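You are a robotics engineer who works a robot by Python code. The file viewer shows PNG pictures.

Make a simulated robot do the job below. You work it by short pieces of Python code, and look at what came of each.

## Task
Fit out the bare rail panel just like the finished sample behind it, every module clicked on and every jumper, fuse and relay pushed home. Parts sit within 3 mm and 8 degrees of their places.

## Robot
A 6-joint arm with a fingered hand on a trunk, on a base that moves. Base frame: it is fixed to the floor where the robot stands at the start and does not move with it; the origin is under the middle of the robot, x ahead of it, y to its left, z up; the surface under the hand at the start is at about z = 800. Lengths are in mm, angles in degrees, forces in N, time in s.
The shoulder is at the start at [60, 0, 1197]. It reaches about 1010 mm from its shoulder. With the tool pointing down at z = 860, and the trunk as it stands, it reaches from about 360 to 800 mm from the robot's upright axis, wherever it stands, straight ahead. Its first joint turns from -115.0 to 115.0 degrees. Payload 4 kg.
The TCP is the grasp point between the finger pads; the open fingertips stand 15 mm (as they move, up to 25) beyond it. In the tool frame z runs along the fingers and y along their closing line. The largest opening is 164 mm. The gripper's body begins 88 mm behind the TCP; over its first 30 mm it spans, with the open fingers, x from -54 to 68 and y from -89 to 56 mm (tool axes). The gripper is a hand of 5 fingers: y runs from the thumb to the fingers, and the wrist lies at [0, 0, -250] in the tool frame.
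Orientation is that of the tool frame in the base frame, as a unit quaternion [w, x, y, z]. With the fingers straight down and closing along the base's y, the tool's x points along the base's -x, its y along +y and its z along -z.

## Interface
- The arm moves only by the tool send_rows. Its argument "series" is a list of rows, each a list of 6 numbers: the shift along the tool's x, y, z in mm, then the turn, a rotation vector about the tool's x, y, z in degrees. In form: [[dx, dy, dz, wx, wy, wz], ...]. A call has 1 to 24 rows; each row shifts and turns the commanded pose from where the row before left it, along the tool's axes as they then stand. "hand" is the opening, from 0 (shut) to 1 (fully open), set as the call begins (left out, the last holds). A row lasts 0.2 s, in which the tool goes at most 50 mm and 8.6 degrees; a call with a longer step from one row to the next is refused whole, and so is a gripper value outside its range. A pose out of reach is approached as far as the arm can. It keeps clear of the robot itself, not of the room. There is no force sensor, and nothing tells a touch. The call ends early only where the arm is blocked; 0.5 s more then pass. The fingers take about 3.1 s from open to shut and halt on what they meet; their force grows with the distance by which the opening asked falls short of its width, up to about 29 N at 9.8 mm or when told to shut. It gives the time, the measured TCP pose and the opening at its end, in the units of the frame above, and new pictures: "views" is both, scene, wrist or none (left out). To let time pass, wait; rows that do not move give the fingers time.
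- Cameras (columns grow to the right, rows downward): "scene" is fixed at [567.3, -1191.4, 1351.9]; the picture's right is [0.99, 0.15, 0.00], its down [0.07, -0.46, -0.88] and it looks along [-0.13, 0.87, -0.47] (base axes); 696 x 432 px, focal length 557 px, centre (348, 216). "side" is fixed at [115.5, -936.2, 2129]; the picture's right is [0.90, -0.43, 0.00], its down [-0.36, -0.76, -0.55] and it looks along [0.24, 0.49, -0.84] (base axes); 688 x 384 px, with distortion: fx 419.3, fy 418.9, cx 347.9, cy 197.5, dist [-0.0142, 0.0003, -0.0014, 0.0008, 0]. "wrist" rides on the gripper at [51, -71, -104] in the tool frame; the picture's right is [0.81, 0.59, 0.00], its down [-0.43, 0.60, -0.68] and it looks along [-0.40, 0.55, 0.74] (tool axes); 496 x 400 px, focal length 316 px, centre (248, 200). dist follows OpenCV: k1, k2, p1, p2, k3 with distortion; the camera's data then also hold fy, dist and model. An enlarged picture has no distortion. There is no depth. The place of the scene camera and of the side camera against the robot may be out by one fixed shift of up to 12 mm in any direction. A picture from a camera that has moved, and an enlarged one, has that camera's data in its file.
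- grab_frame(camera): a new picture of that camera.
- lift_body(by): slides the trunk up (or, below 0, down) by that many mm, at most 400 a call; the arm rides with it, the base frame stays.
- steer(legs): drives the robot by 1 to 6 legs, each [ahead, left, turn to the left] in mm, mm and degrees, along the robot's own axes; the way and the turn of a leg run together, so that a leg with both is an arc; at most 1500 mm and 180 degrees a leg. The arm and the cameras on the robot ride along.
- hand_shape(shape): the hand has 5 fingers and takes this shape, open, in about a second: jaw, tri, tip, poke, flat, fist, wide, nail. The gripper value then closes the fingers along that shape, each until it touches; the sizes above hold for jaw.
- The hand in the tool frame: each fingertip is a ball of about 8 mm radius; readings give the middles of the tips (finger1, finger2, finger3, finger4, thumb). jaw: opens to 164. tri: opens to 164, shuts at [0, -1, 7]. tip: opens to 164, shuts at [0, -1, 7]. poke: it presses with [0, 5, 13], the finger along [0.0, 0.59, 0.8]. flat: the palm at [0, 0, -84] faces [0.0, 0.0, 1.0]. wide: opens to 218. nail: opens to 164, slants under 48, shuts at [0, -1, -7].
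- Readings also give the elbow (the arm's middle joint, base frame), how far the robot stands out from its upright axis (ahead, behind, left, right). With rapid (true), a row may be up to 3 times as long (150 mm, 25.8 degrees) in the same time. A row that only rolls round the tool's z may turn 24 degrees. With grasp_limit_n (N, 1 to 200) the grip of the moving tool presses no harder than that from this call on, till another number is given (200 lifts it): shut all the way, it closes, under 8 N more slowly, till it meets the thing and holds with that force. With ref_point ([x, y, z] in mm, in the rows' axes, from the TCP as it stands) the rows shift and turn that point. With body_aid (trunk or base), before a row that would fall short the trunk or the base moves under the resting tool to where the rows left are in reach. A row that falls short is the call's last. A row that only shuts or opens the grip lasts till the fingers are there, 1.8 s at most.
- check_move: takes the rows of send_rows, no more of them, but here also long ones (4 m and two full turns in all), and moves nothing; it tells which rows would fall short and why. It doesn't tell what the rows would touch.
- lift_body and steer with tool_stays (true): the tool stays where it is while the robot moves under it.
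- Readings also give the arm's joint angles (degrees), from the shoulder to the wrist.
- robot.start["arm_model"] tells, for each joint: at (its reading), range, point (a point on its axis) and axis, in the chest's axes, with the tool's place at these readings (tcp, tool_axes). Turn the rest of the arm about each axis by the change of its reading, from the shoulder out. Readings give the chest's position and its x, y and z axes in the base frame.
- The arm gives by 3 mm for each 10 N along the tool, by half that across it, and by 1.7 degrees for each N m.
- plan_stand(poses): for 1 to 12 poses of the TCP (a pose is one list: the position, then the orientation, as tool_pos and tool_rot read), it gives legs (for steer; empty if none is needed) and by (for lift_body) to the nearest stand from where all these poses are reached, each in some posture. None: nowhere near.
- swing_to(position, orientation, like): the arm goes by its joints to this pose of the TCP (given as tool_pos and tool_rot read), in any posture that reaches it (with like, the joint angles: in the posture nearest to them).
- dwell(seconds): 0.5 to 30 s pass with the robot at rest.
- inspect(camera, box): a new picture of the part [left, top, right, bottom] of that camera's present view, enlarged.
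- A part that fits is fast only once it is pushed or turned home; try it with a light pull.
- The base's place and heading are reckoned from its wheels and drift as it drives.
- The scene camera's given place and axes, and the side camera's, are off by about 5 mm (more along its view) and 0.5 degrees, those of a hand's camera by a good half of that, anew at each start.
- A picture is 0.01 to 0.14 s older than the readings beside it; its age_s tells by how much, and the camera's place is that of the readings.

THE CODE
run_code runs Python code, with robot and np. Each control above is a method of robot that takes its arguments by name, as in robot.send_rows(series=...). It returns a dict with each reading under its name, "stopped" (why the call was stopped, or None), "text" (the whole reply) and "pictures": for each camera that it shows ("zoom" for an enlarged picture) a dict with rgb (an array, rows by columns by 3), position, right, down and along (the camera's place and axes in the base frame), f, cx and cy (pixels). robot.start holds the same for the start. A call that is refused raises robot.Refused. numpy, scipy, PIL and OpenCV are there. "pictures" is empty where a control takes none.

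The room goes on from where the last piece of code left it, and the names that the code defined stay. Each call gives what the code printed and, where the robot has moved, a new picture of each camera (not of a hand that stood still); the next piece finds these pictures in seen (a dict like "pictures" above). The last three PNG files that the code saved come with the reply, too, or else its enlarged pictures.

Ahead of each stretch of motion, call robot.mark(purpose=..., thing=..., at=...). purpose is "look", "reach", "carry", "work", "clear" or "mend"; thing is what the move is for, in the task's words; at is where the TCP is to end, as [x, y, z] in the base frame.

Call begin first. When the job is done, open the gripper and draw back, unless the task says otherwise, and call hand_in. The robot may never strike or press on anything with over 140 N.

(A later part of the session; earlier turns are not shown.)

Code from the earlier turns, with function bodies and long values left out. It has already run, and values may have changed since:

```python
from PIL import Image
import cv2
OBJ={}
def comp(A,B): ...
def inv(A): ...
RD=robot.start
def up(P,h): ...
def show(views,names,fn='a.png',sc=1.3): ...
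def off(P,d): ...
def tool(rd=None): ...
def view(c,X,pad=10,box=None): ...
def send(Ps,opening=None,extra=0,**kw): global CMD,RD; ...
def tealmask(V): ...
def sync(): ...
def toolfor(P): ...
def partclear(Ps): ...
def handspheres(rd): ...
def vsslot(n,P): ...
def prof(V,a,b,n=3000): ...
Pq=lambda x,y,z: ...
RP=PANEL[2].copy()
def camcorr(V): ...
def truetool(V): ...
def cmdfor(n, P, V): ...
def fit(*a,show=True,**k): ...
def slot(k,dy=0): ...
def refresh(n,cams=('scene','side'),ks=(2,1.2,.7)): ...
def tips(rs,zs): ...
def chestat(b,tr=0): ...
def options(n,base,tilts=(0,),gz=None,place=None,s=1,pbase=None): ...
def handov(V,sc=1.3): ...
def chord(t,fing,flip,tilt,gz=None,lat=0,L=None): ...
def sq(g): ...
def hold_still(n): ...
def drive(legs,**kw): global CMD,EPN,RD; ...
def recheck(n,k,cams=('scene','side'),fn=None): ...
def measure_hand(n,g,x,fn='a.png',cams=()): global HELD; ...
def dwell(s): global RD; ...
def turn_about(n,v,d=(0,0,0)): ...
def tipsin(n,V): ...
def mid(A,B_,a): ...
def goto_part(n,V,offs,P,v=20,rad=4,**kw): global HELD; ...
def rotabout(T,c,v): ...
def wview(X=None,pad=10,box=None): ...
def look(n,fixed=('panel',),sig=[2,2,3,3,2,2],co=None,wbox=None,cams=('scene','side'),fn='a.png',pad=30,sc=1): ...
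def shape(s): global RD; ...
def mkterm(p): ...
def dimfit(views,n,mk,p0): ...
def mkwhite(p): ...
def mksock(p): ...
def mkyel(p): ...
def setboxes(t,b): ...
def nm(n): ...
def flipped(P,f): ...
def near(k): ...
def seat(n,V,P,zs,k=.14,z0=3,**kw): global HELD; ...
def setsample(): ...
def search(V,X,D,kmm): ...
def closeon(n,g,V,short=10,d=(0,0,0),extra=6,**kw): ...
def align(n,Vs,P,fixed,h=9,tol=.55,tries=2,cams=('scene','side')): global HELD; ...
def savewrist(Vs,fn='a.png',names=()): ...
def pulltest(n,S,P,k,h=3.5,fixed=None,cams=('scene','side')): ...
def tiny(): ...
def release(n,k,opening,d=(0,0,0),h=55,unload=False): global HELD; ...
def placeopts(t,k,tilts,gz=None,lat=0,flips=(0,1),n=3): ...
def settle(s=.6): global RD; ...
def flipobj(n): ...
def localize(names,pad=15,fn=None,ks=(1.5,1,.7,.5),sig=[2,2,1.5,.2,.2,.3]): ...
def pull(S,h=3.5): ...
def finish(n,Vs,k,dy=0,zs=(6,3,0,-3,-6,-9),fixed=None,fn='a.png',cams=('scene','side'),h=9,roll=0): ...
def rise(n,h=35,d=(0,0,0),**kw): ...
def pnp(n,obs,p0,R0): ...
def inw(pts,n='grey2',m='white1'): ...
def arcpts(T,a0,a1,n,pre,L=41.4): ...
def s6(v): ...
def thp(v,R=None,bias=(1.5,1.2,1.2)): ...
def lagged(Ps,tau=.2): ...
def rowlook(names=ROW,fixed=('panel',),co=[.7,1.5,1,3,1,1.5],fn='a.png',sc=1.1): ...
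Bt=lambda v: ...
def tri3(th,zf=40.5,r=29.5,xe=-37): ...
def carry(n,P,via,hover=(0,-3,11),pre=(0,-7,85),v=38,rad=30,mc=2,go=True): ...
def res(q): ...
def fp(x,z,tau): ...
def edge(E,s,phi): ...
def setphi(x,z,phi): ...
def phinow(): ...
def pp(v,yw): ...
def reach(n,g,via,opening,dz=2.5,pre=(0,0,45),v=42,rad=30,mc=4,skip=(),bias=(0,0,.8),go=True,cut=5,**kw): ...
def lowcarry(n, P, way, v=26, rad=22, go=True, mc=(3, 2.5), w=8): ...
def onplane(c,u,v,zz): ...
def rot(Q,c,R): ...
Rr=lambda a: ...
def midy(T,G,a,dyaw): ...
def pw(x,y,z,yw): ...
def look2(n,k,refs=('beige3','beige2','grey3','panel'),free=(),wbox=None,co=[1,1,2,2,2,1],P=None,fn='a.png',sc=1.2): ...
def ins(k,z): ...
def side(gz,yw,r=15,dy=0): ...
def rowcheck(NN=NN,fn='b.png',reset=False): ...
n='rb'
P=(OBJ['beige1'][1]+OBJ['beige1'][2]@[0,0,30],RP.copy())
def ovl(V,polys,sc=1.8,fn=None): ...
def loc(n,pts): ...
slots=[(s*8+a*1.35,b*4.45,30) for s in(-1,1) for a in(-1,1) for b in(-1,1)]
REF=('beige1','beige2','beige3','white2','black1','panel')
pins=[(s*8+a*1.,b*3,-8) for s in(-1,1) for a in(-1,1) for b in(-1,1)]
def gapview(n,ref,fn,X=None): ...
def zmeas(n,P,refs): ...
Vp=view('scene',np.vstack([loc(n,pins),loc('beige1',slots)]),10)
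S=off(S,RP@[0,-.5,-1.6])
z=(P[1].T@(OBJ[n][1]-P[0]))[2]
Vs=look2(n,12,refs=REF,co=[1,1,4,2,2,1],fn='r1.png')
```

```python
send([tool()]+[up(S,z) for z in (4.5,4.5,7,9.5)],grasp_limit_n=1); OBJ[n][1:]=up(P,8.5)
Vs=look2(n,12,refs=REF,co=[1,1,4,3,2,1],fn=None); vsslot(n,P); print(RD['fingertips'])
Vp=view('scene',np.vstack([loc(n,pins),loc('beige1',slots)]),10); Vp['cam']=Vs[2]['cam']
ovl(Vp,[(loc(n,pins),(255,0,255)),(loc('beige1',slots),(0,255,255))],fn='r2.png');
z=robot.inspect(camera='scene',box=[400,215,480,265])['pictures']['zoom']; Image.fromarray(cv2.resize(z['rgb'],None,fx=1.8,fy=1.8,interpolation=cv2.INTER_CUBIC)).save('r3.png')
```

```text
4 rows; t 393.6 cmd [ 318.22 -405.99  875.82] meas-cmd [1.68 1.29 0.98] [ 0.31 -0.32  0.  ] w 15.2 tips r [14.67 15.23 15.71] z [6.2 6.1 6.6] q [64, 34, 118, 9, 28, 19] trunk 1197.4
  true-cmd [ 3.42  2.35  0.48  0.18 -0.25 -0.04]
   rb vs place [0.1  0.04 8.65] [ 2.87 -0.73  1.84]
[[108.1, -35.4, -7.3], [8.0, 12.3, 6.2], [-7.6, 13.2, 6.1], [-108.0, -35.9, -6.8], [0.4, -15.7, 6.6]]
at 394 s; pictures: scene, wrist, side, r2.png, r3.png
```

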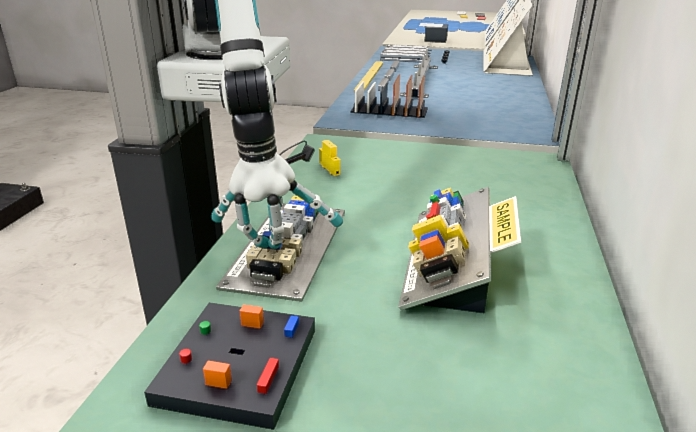

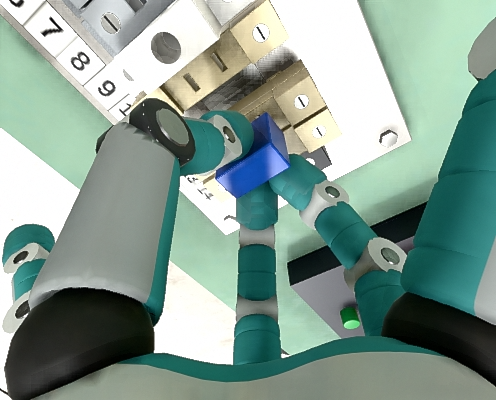

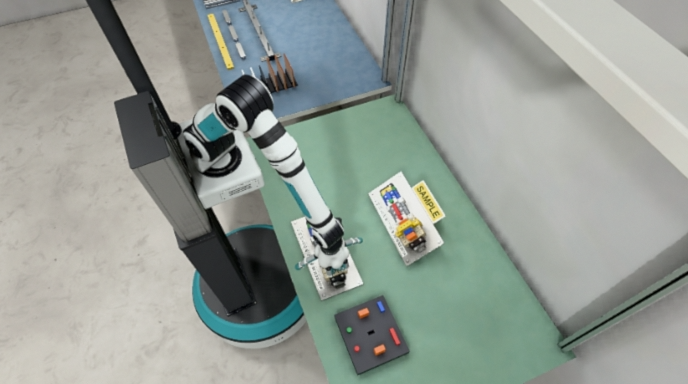

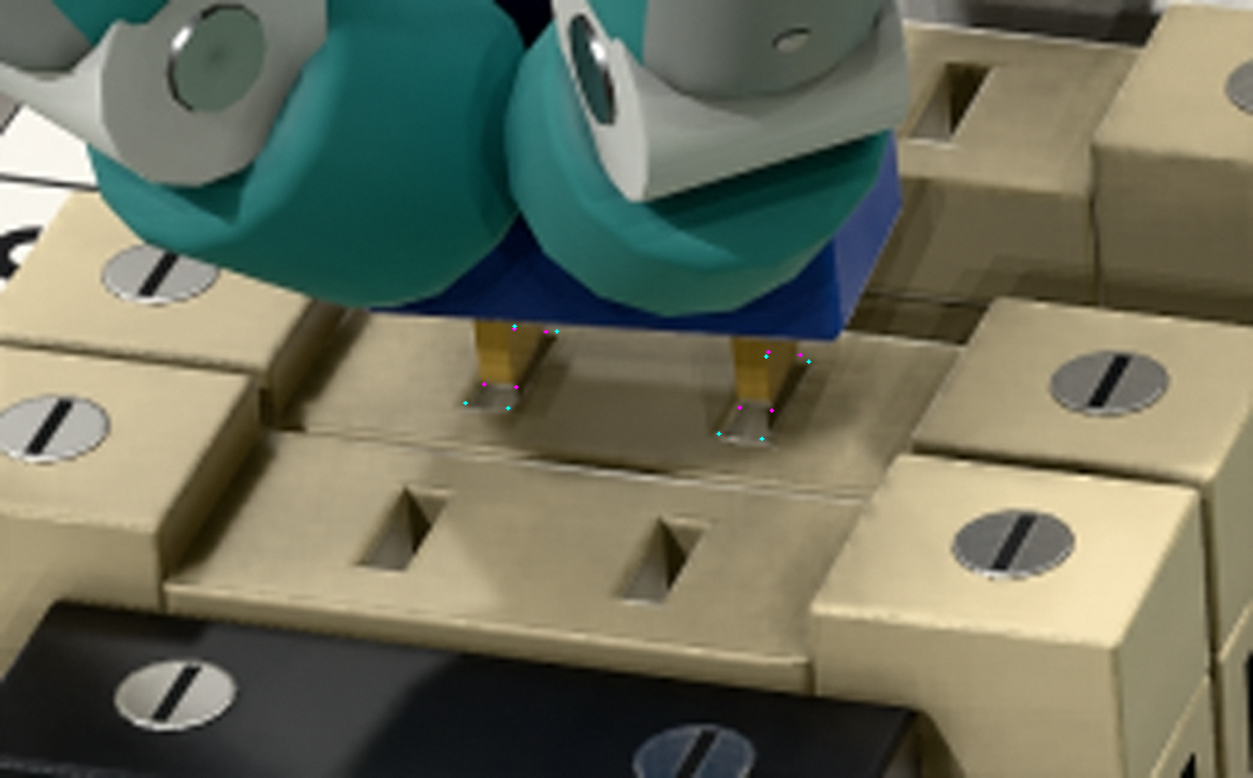

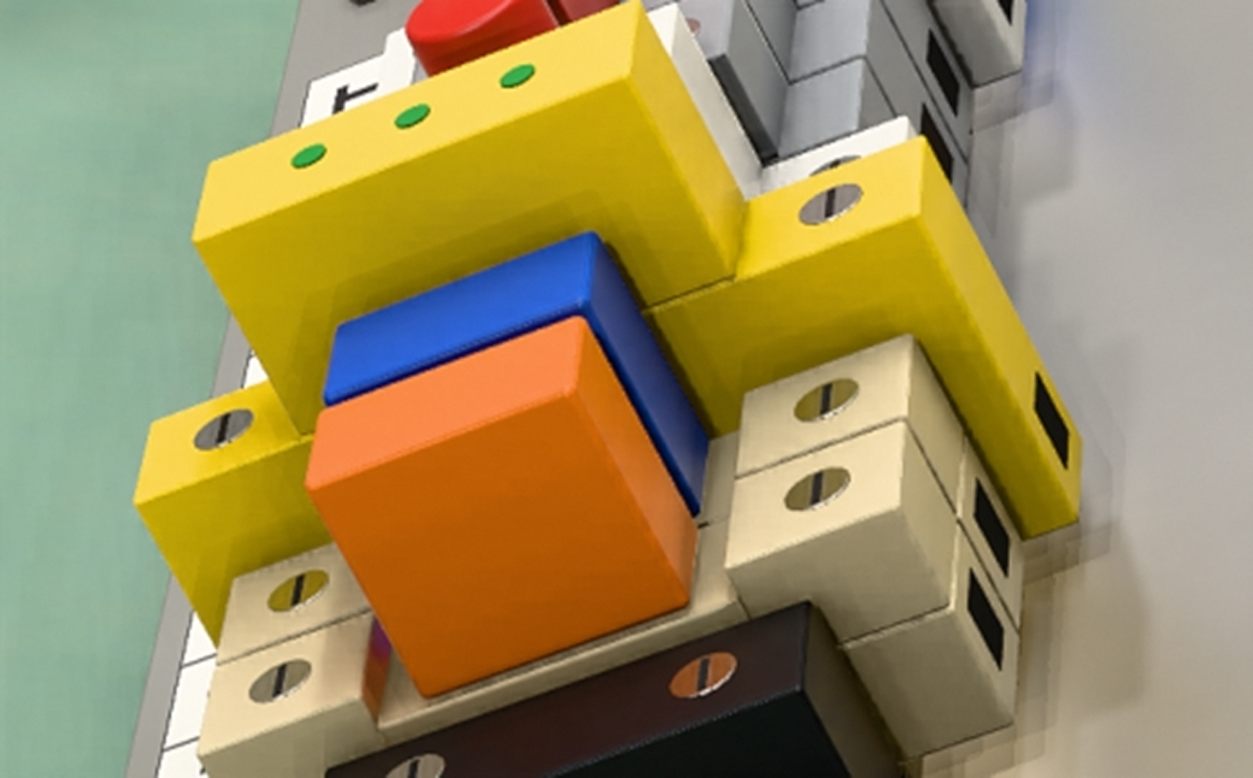

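```python
send([tool()]+[up(S,z) for z in (9.5,9.5,9.5)],grasp_limit_n=24); OBJ[n][1:]=up(P,9.8)
Vs=zmeas(n,P,REF); p,e=vsslot(n,P)
Vp=view('scene',np.vstack([loc(n,pins),loc('beige1',slots)]),10); Vp['cam']=Vs[2]['cam']
ovl(Vp,[(loc(n,pins),(255,0,255)),(loc('beige1',slots),(0,255,255))],fn='r1.png');
```

```text
3 rows; t 394.7 cmd [ 318.22 -405.99  875.82] meas-cmd [1.58 1.29 0.88] [ 0.31 -0.32  0.  ] w 14.9 tips r [12.93 12.69 14.  ] z [5.2 5.8 6.3] q [64, 34, 118, 9, 28, 19] trunk 1197.4
   h 9.5 part [-0.24 -0.95  9.83] [ 0.83 -0.43  0.66] tool z true-S 9.76 true-cmd [3.37 2.33 0.26] meas-cmd [1.58 1.29 0.88]
   rb vs place [-0.24 -0.95  9.83] [ 0.83 -0.43  0.66]
at 395 s; pictures: scene, wrist, side, r1.png
```

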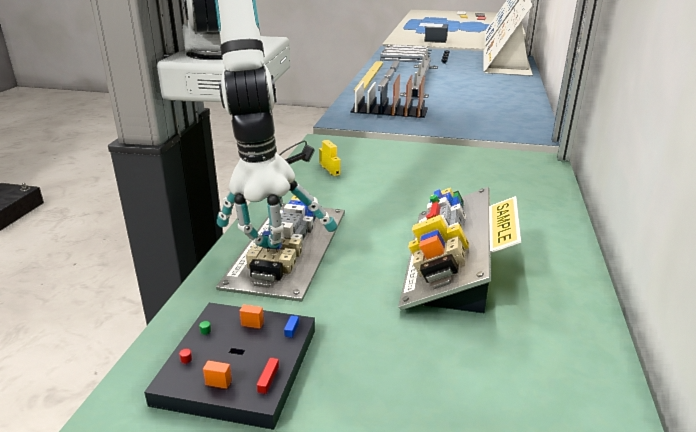

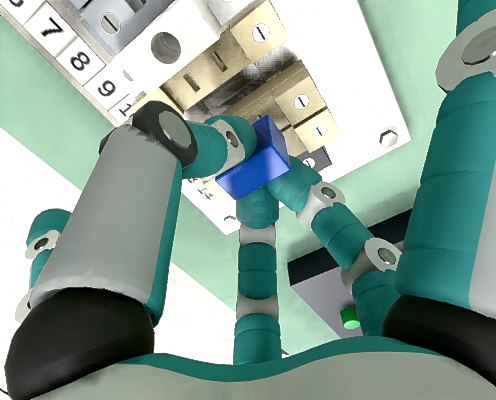

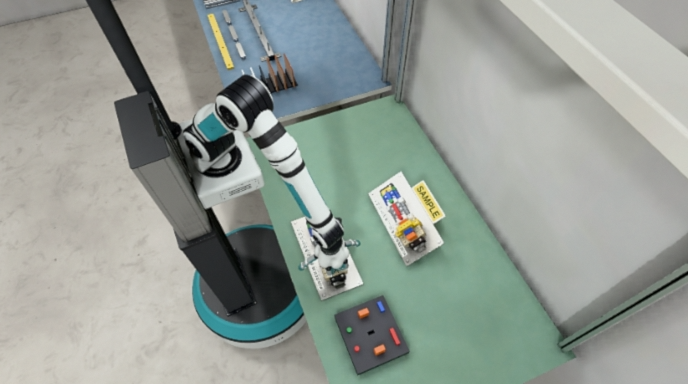

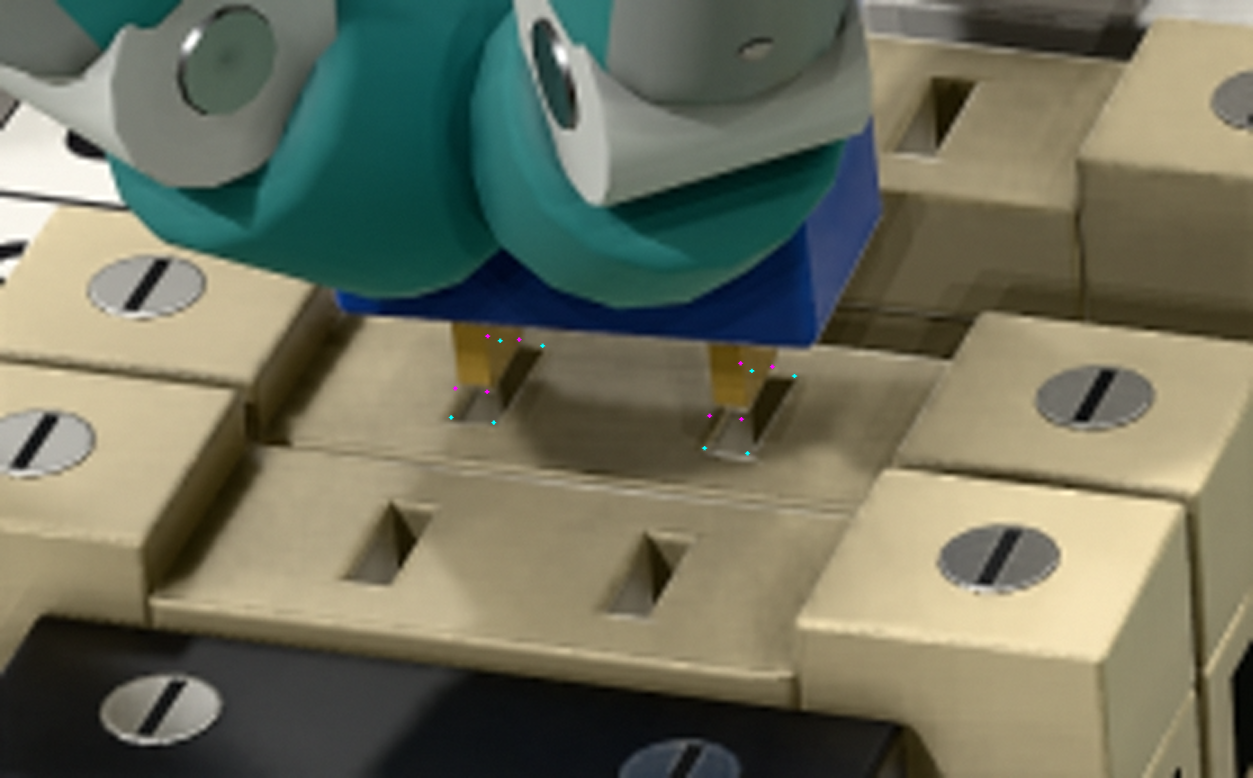

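```python
S=off(S,RP@[.25,.2,0])
send([tool()]+[up(S,z) for z in (8.5,7,5,2.5)]); OBJ[n][1:]=up(P,2.5); Vs=zmeas(n,P,REF)
z=(P[1].T@(OBJ[n][1]-P[0]))[2]; assert z<4.5
for h in (1.3,0.2):
    send([tool(),up(S,h)]); OBJ[n][1:]=up(P,h-.3); Vs=zmeas(n,P,REF)
send([tool()]+[up(S,z) for z in (-3,-7,-10)]); OBJ[n][1:]=up(P,-.5); Vs=zmeas(n,P,REF)
send([tool(),up(S,-5),up(S,-1.8)]); send(hold_still(4),grasp_limit_n=1); OBJ[n][1:]=up(P,-.3); Vs=zmeas(n,P,REF); print(RD['fingertips'])
show([Vs[1],Vs[2]],[n,'beige1','beige2'],'r2.png',1.2)
```

```text
4 rows; t 395.8 cmd [ 318.48 -405.81  868.82] meas-cmd [2.52 2.21 0.08] [ 0.31 -0.32  0.  ] w 14.9 tips r [12.93 13.36 14.  ] z [5.2 4.7 6.3] q [64, 35, 118, 9, 28, 19] trunk 1197.4
   h 2.5 part [ 0.   -0.29  3.17] [1.99 0.43 0.65] tool z true-S 3.58 true-cmd [3.78 2.57 1.08] meas-cmd [2.52 2.21 0.08]
1 rows; t 396.3 cmd [ 318.48 -405.81  867.62] meas-cmd [ 1.82  2.11 -0.92] [ 0.31 -0.32  0.  ] w 14.9 tips r [12.93 12.79 14.  ] z [5.2 6.1 6.3] q [64, 35, 118, 9, 27, 18] trunk 1197.4
   h 1.3 part [-0.37 -0.32  0.74] [ 1.65 -0.43  0.68] tool z true-S 1.43 true-cmd [3.11 2.88 0.13] meas-cmd [ 1.82  2.11 -0.92]
1 rows; t 396.8 cmd [ 318.48 -405.81  866.52] meas-cmd [0.62 1.11 0.48] [ 0.42 -0.2   0.01] w 14.9 tips r [12.93 13.52 14.  ] z [5.2 5.4 6.3] q [64, 35, 118, 9, 27, 18] trunk 1197.4
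   h 0.2 part [-0.88 -0.89 -0.3 ] [ 1.42 -0.25  0.74] tool z true-S 0.57 true-cmd [2.64 2.44 0.37] meas-cmd [0.62 1.11 0.48]
3 rows; t 397.9 cmd [ 318.48 -405.81  856.32] meas-cmd [1.02 1.71 7.28] [ 0.19 -0.32 -0.  ] w 16.1 tips r [11.24 11.27 14.  ] z [5.  4.3 6.3] q [64, 36, 118, 9, 27, 18] trunk 1196.6
   h -10.0 part [-0.52 -0.64 -0.74] [0.57 0.18 0.66] tool z true-S -1.67 true-cmd [3.05 2.32 8.33] meas-cmd [1.02 1.71 7.28]
2 rows; t 398.7 cmd [ 318.48 -405.81  864.52] meas-cmd [1.12 2.81 0.88] [ 0.31 -0.31 -0.11] w 15.7 tips r [12.52 12.39 15.4 ] z [5.7 5.7 5.6] q [64, 35, 118, 9, 27, 18] trunk 1196.8
4 rows; t 399.9 cmd [ 318.48 -405.81  864.52] meas-cmd [2.52 1.71 2.18] [ 0.19 -0.09  0.  ] w 14.9 tips r [14.27 14.73 16.5 ] z [6.5 5.7 7.4] q [64, 35, 118, 9, 27, 18] trunk 1197.1
   h -1.8 part [-0.21 -0.53 -0.66] [0.55 0.3  0.45] tool z true-S 0.38 true-cmd [3.53 2.13 2.18] meas-cmd [2.52 1.71 2.18]
[[99.7, -33.2, -0.6], [7.4, 12.2, 6.5], [-8.1, 12.3, 5.7], [-99.5, -32.7, -0.4], [-0.2, -16.5, 7.4]]
at 400 s; pictures: scene, wrist, side, r2.png
```

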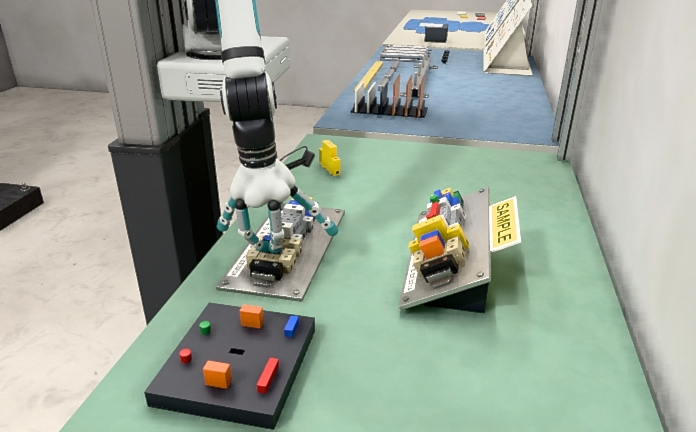

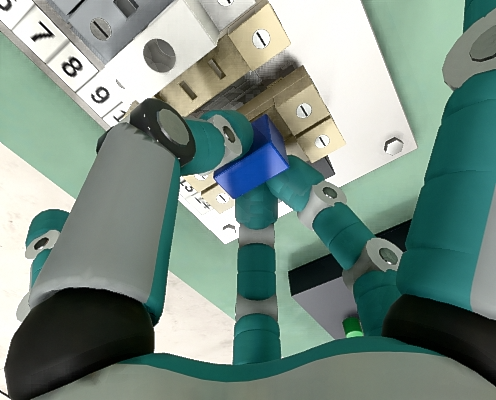

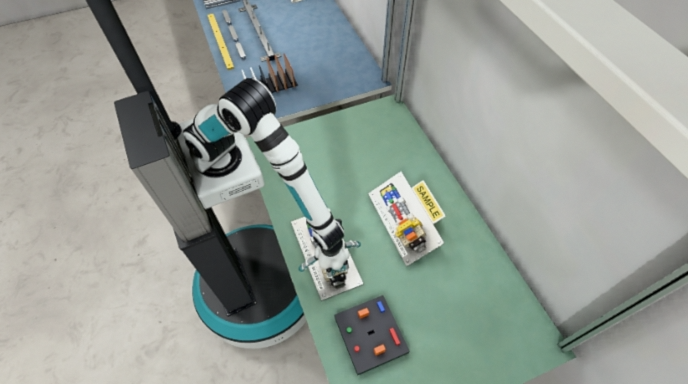

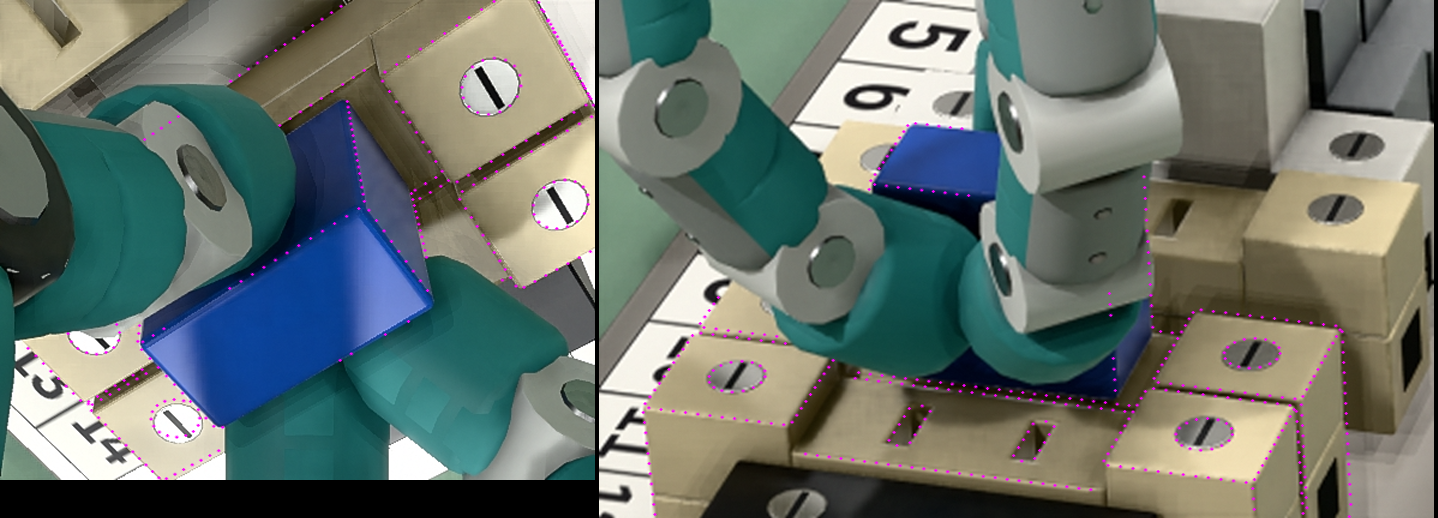

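```python
for h in (0.7,1.8,2.9,4.2):
    send([tool(),up(S,h)]); Vs=zmeas(n,P,REF); z=(P[1].T@(OBJ[n][1]-P[0]))[2]
    if z>.8: break
print(RD['fingertips'])
show([Vs[1],Vs[2]],[n,'beige1','beige2'],'r1.png',1.2)
```

```text
1 rows; t 400.6 cmd [ 318.48 -405.81  867.02] meas-cmd [-0.38  2.81  0.18] [ 0.19 -0.09  0.  ] w 14.9 tips r [14.27 14.62 17.8 ] z [6.5 6.5 7.2] q [64, 35, 118, 9, 27, 18] trunk 1197.0
   h 0.7 part [-0.48 -0.17 -0.11] [ 1.78 -0.25  1.08] tool z true-S 1.36 true-cmd [2.86 2.16 0.66] meas-cmd [-0.38  2.81  0.18]
1 rows; t 401.2 cmd [ 318.48 -405.81  868.12] meas-cmd [ 2.12  1.81 -0.02] [ 0.19 -0.09  0.  ] w 14.9 tips r [14.27 14.62 17.8 ] z [6.5 6.5 7.2] q [64, 35, 118, 9, 27, 18] trunk 1197.1
   h 1.8 part [-0.34 -0.42  1.25] [0.78 0.21 0.94] tool z true-S 2.69 true-cmd [3.33 2.38 0.89] meas-cmd [ 2.12  1.81 -0.02]
[[109.1, -34.8, -8.1], [7.4, 12.2, 6.5], [-8.2, 12.1, 6.5], [-108.3, -35.2, -7.0], [0.3, -17.8, 7.2]]
at 401 s; pictures: scene, wrist, side, r1.png
```

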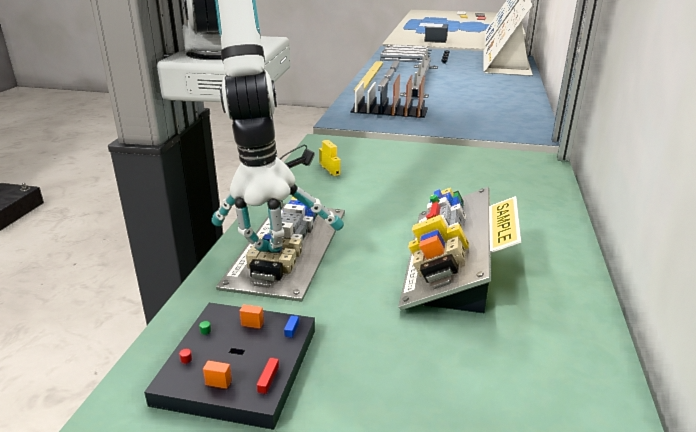

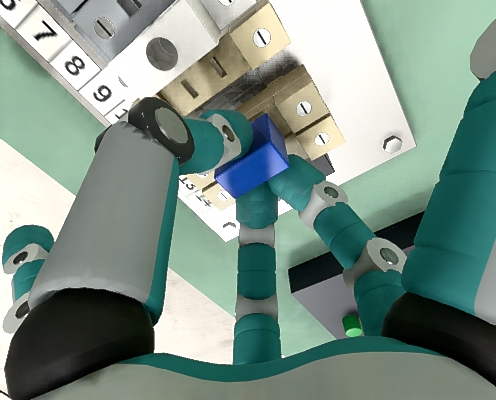

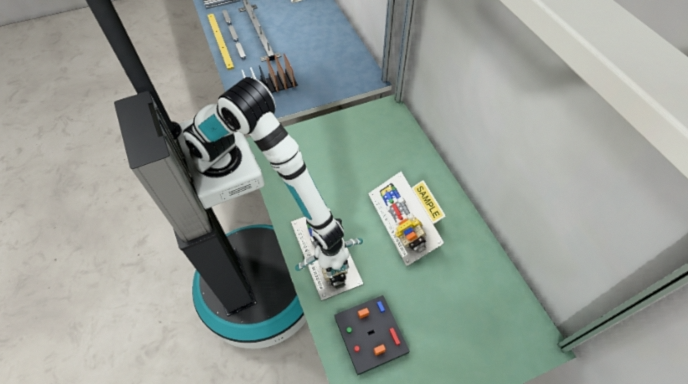

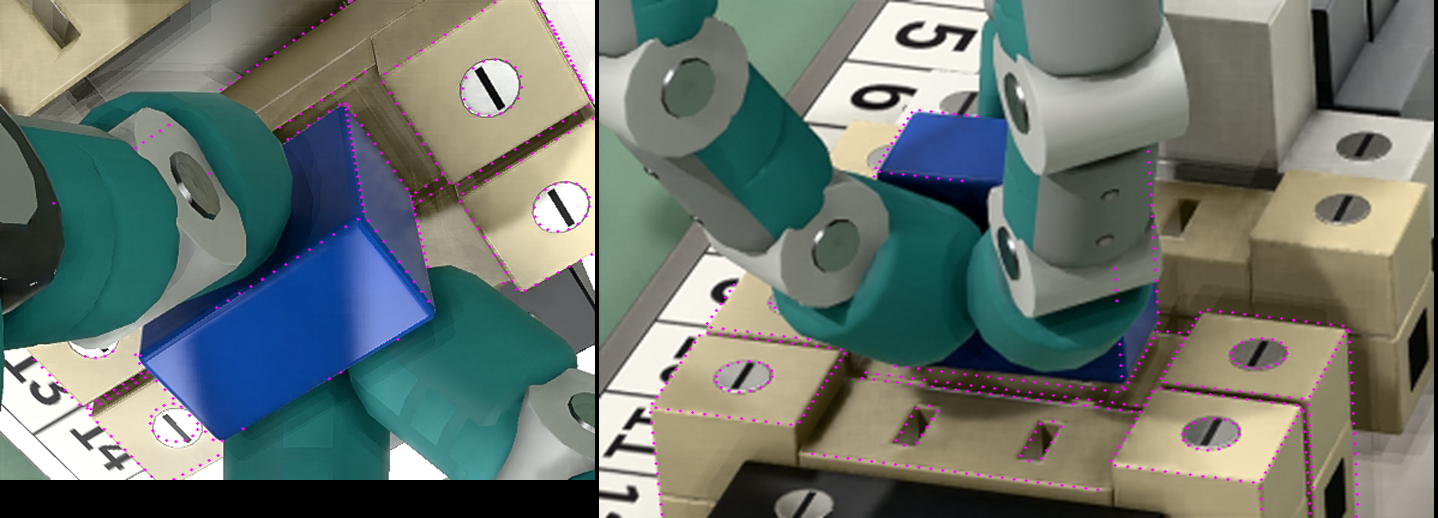

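```python
send([tool()]+[up(S,z) for z in (2,5,12,22,30,30,22,14,10.5)],grasp_limit_n=24); settle(.5); OBJ[n][1:]=up(P,10.5)
Vs=zmeas(n,P,REF)
Vp=view('scene',np.vstack([loc(n,pins),loc('beige1',slots)]),10); Vp['cam']=Vs[2]['cam']
ovl(Vp,[(loc(n,pins),(255,0,255)),(loc('beige1',slots),(0,255,255))],fn='r2.png');
```

```text
9 rows; t 403.4 cmd [ 318.48 -405.81  876.82] meas-cmd [ 0.82  2.01 -0.92] [ 0.19 -0.09  0.  ] w 15.0 tips r [12.17 12.7  13.91] z [5.1 4.5 6.4] q [64, 34, 118, 9, 28, 19] trunk 1197.1
   h 10.5 part [ 0.13 -0.63 10.4 ] [-0.11  0.65 -0.4 ] tool z true-S 9.93 true-cmd [ 4.06  2.58 -0.57] meas-cmd [ 0.82  2.01 -0.72]
at 404 s; pictures: scene, wrist, side, r2.png
```

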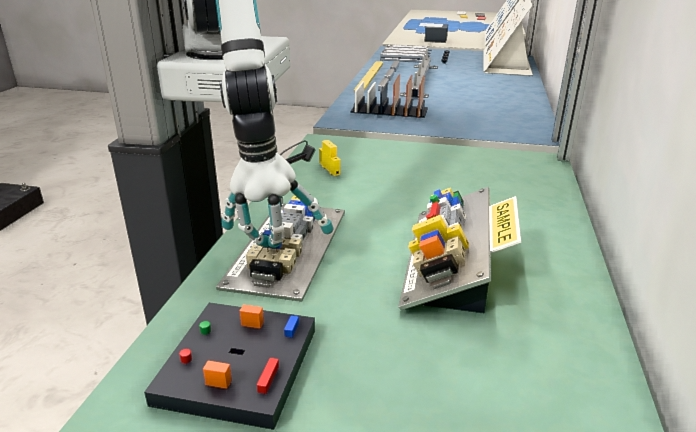

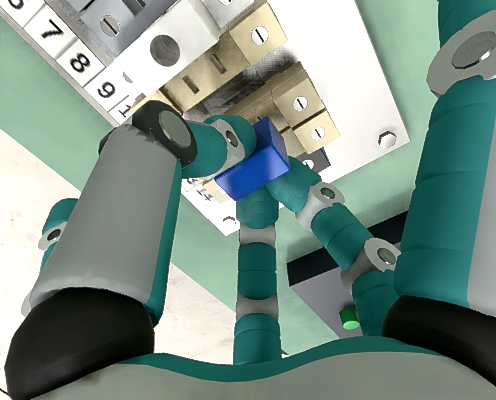

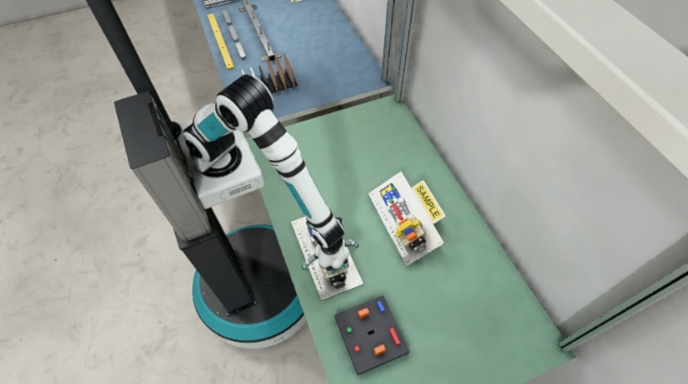

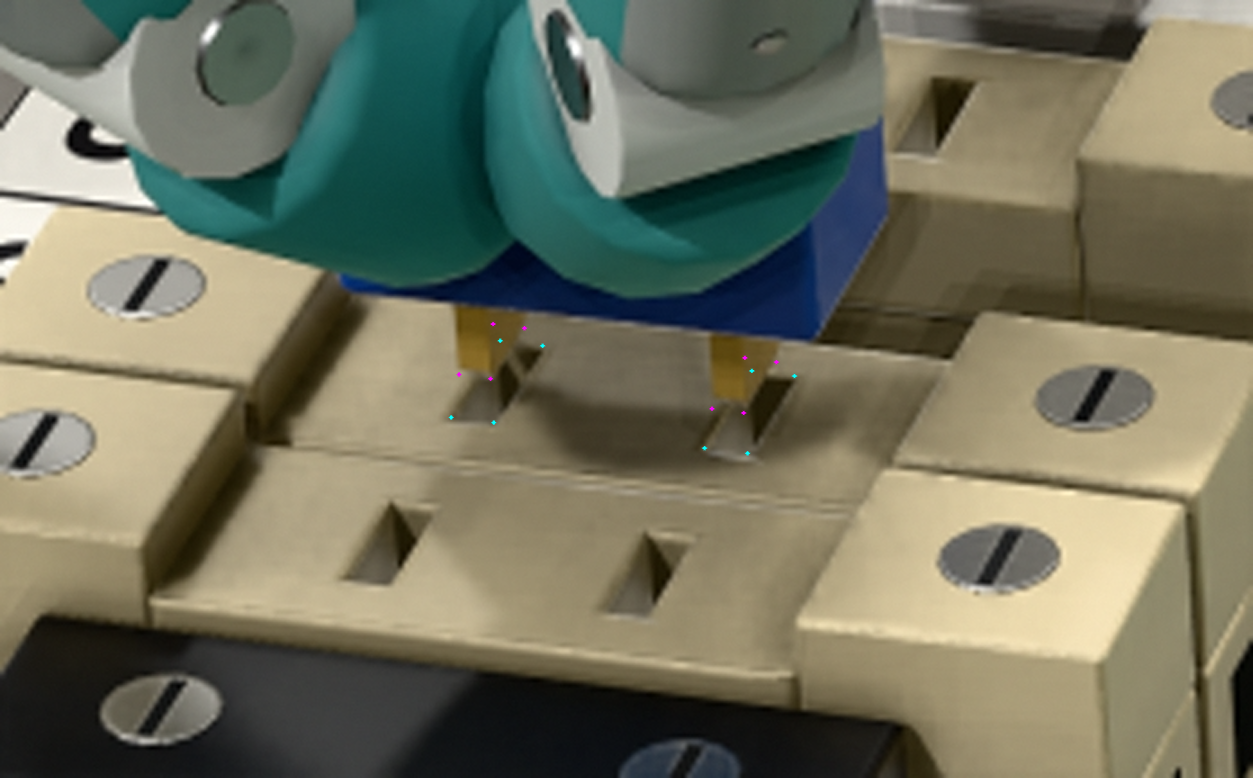

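```python
send([tool()]+[up(S,z) for z in (9,7,5,3)]); OBJ[n][1:]=up(P,3); Vs=zmeas(n,P,REF)
for h in (1.3,0,-1.5):
    send([tool(),up(S,h)]); OBJ[n][1:]=up(P,max(h,0)+.5); Vs=zmeas(n,P,REF)
show([Vs[1],Vs[2]],[n,'beige1','beige2'],'r1.png',1.2)
```

```text
4 rows; t 405.1 cmd [ 318.48 -405.81  869.32] meas-cmd [1.62 0.71 0.18] [ 0.31 -0.2   0.01] w 15.0 tips r [12.17 12.7  13.91] z [5.1 4.5 6.4] q [64, 35, 118, 9, 28, 19] trunk 1197.1
   h 3.0 part [-0.05 -0.52  3.94] [ 1.15  0.9  -0.39] tool z true-S 3.57 true-cmd [3.99 2.29 0.57] meas-cmd [1.62 0.71 0.18]
1 rows; t 405.7 cmd [ 318.48 -405.81  867.62] meas-cmd [ 3.02  2.01 -1.32] [ 0.31 -0.2   0.01] w 15.0 tips r [12.17 12.08 13.91] z [5.1 5.4 6.4] q [64, 35, 118, 9, 27, 18] trunk 1197.1
   h 1.3 part [-0.23 -0.43  1.24] [1.11 1.1  0.31] tool z true-S 1.05 true-cmd [ 3.72  2.4  -0.25] meas-cmd [ 3.02  2.01 -1.32]
1 rows; t 406.2 cmd [ 318.48 -405.81  866.32] meas-cmd [2.22 0.41 0.58] [ 0.31 -0.2   0.01] w 15.0 tips r [12.17 12.08 13.91] z [5.1 5.4 6.4] q [64, 35, 118, 9, 27, 18] trunk 1197.1
   h 0.0 part [ 0.02 -0.23  0.2 ] [1.53 0.85 0.32] tool z true-S 0.22 true-cmd [3.85 2.37 0.22] meas-cmd [2.22 0.41 0.58]
1 rows; t 406.9 cmd [ 318.48 -405.81  864.82] meas-cmd [1.92 2.11 0.38] [ 0.31 -0.2   0.01] w 15.0 tips r [12.17 12.08 15.51] z [5.1 5.4 5.8] q [64, 35, 118, 9, 27, 18] trunk 1197.1
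   h -1.5 part [-0.11 -0.72 -0.67] [0.77 0.28 0.22] tool z true-S -0.65 true-cmd [3.57 2.25 0.85] meas-cmd [1.92 2.11 0.38]
at 407 s; pictures: scene, wrist, side, r1.png
```

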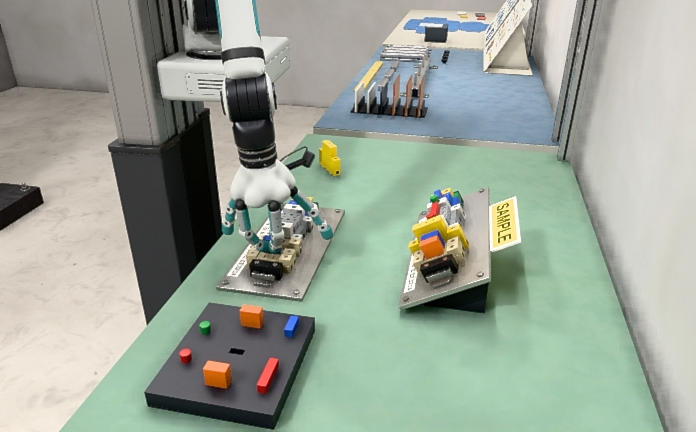

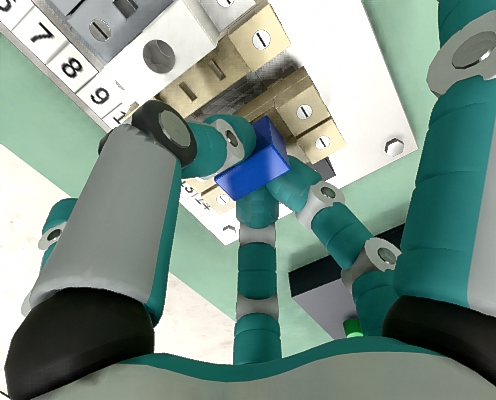

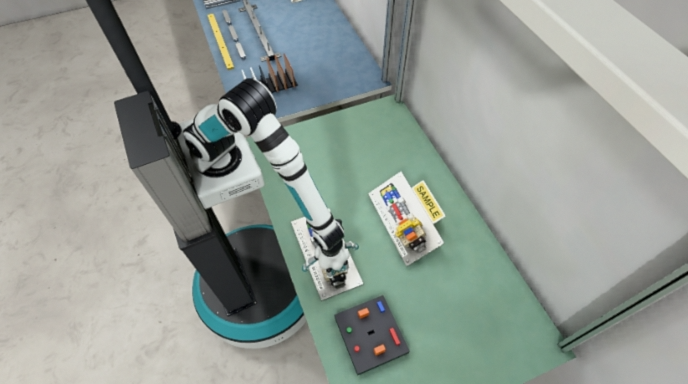

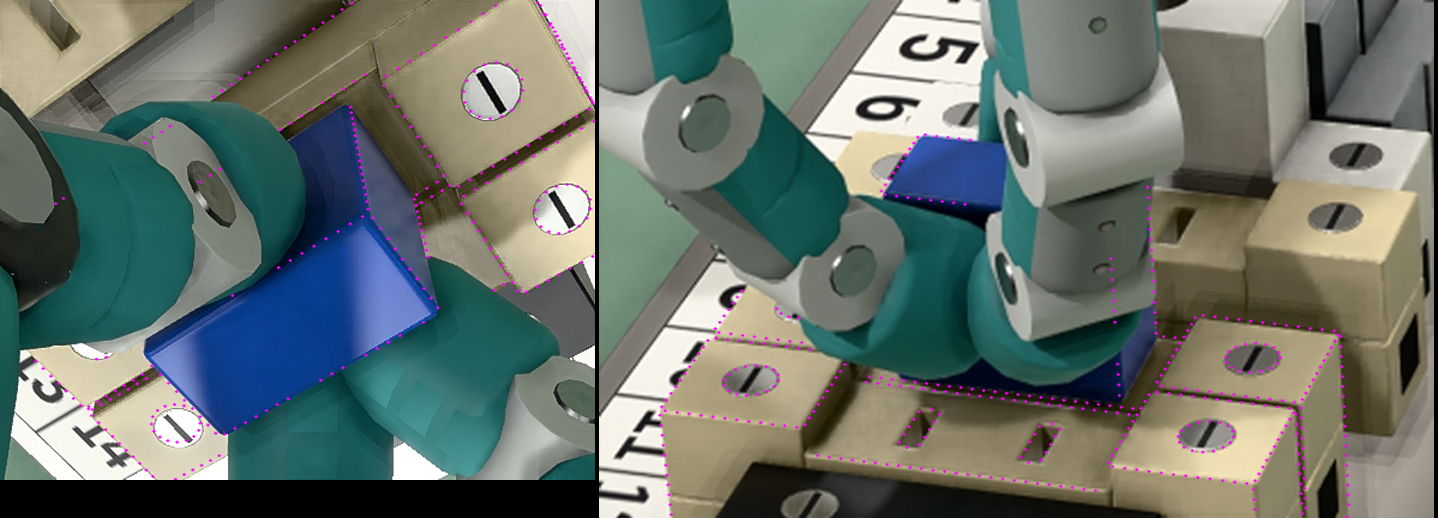

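```python
send([tool()]+[up(S,z) for z in (-5,-10,-14.5)],grasp_limit_n=29); OBJ[n][1:]=up(P,-.7); Vs=zmeas(n,P,REF)
send([tool(),up(S,-9),up(S,-4.5),up(S,-2.5)]); send(hold_still(5),grasp_limit_n=1); OBJ[n][1:]=up(P,-.5); Vs=zmeas(n,P,REF); print(RD['fingertips'])
for h in (-.5,.7,1.9,3.1):
    send([tool(),up(S,h)]); Vs=zmeas(n,P,REF); z=(P[1].T@(OBJ[n][1]-P[0]))[2]
    if z>.5: break
print(RD['fingertips'])
show([Vs[1],Vs[2]],[n,'beige1','beige2'],'r2.png',1.2)
```

```text
3 rows; t 407.7 cmd [ 318.48 -405.81  851.82] meas-cmd [ 3.12  0.31 10.48] [ 0.19 -0.43 -0.  ] w 16.4 tips r [10.96 11.32 15.51] z [4.  4.5 5.8] q [64, 36, 117, 10, 27, 18] trunk 1198.5
   h -14.5 part [ 0.04 -0.7  -0.74] [1.06 0.3  0.26] tool z true-S -2.82 true-cmd [ 3.82  1.54 11.68] meas-cmd [ 3.12  0.31 10.48]
3 rows; t 408.7 cmd [ 318.48 -405.81  863.82] meas-cmd [ 1.82  0.81 -0.02] [ 0.31 -0.2  -0.11] w 16.3 tips r [11.3  12.07 15.51] z [4.4 4.7 5.8] q [64, 35, 118, 9, 27, 18] trunk 1197.1
5 rows; t 410.2 cmd [ 318.48 -405.81  863.82] meas-cmd [1.32 0.81 0.38] [ 0.31 -0.09  0.01] w 13.5 tips r [13.79 13.98 17.4 ] z [6.9 5.7 6.8] q [64, 35, 118, 9, 27, 18] trunk 1197.3
   h -2.5 part [-0.69 -0.7  -0.74] [0.62 0.4  0.54] tool z true-S -1.23 true-cmd [2.7  1.88 1.27] meas-cmd [1.32 0.81 0.38]
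[[102.7, -33.3, -3.5], [6.8, 12.0, 6.9], [-7.8, 11.6, 5.7], [-103.1, -32.7, -3.3], [-0.1, -17.4, 6.8]]
1 rows; t 410.9 cmd [ 318.48 -405.81  865.82] meas-cmd [ 0.82  0.11 -1.02] [ 0.31 -0.09  0.01] w 13.4 tips r [13.84 13.98 17.4 ] z [6.1 6.7 6.8] q [64, 35, 118, 9, 27, 18] trunk 1197.2
   h -0.5 part [-0.42 -0.82 -0.23] [2.49 0.37 0.56] tool z true-S -0.26 true-cmd [2.93 1.38 0.24] meas-cmd [ 0.82  0.11 -1.02]
1 rows; t 411.4 cmd [ 318.48 -405.81  867.02] meas-cmd [ 1.52  1.51 -0.22] [ 0.31 -0.09  0.01] w 13.4 tips r [13.84 13.98 17.4 ] z [6.1 6.7 6.8] q [64, 35, 118, 9, 27, 18] trunk 1197.3
   h 0.7 part [ 0.03 -0.85  1.35] [1.34 0.78 0.42] tool z true-S 1.22 true-cmd [3.64 1.74 0.52] meas-cmd [ 1.52  1.51 -0.22]
[[109.1, -36.0, -6.6], [6.9, 12.0, 6.1], [-7.0, 12.1, 6.7], [-109.4, -35.2, -6.4], [-0.1, -17.4, 6.8]]
at 411 s; pictures: scene, wrist, side, r2.png
```

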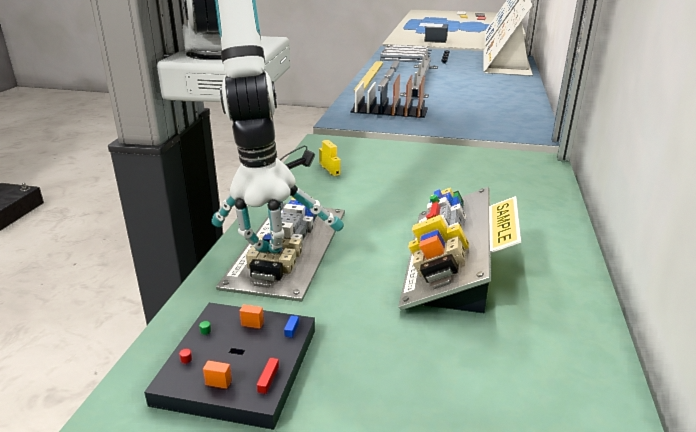

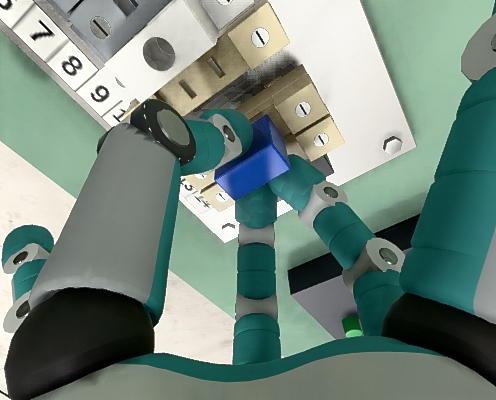

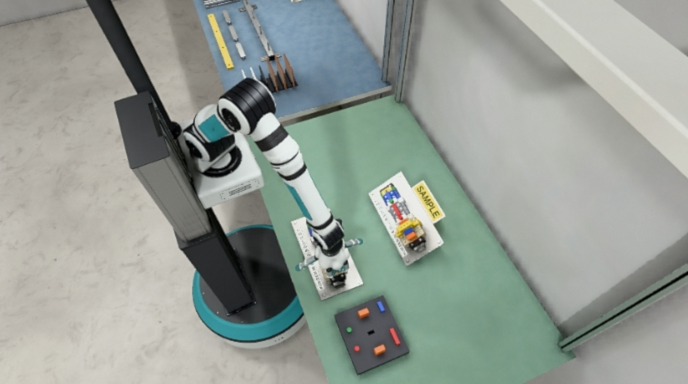

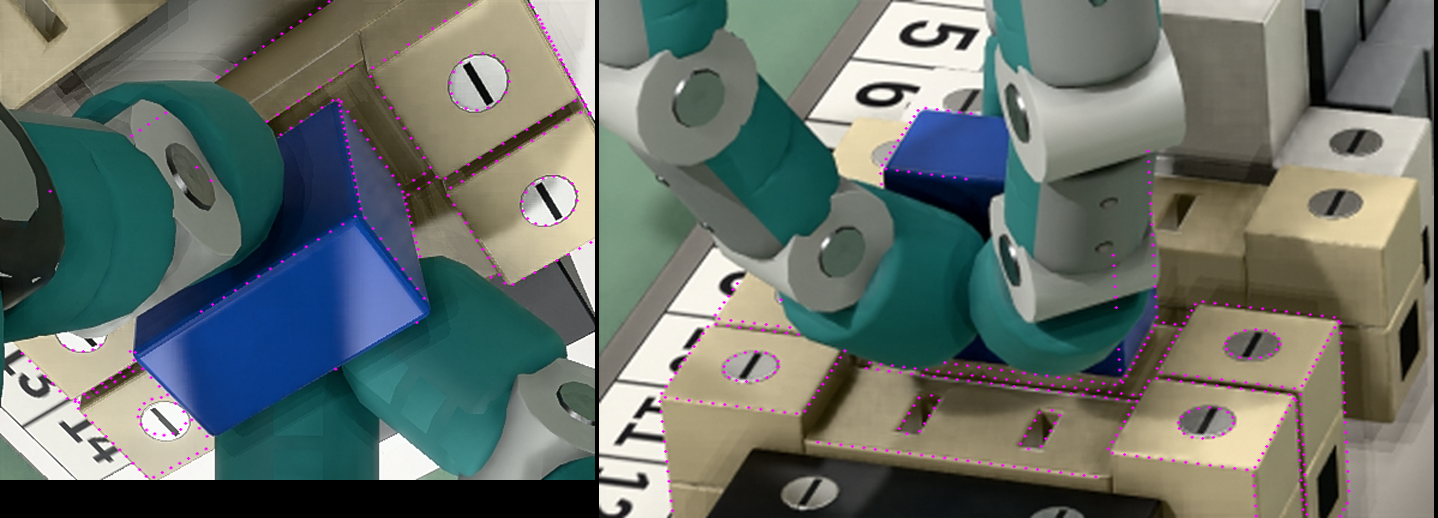

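```python
send([tool(),up(S,2.5),up(S,4.2)]); OBJ[n][1:]=up(P,4.6); Vs=zmeas(n,P,REF)
send(hold_still(3),opening=27,grasp_limit_n=20); 
Vs=look2(n,12,refs=REF,co=[1,1,4,3,2,1],fn='r1.png'); vsslot(n,P); print(RD['fingertips'])
```

```text
2 rows; t 412.1 cmd [ 318.48 -405.81  870.52] meas-cmd [0.22 1.31 0.68] [ 0.31 -0.09  0.01] w 13.4 tips r [13.84 13.98 17.4 ] z [6.1 6.7 6.8] q [64, 34, 118, 9, 28, 19] trunk 1197.3
   h 4.2 part [-0.38 -0.78  5.07] [0.76 0.56 0.12] tool z true-S 4.9 true-cmd [3.22 1.97 0.7 ] meas-cmd [0.22 1.31 0.68]
3 rows; t 413.9 cmd [ 318.48 -405.81  870.52] meas-cmd [0.32 1.41 0.58] [ 0.31 -0.09  0.01] w 26.4 tips r [22.45 22.83 21.62] z [6.8 6.5 6. ] q [64, 34, 118, 9, 28, 19] trunk 1197.3
  true-cmd [ 3.24  2.12  0.67  0.18 -0.27  0.02]
   rb vs place [-0.38 -0.78 -0.76] [-0.15  0.89  0.21]
[[112.1, -37.0, -11.2], [13.0, 18.3, 6.8], [-13.1, 18.7, 6.5], [-112.8, -36.9, -10.9], [-0.9, -21.6, 6.0]]
at 414 s; pictures: scene, wrist, side, r1.png
```

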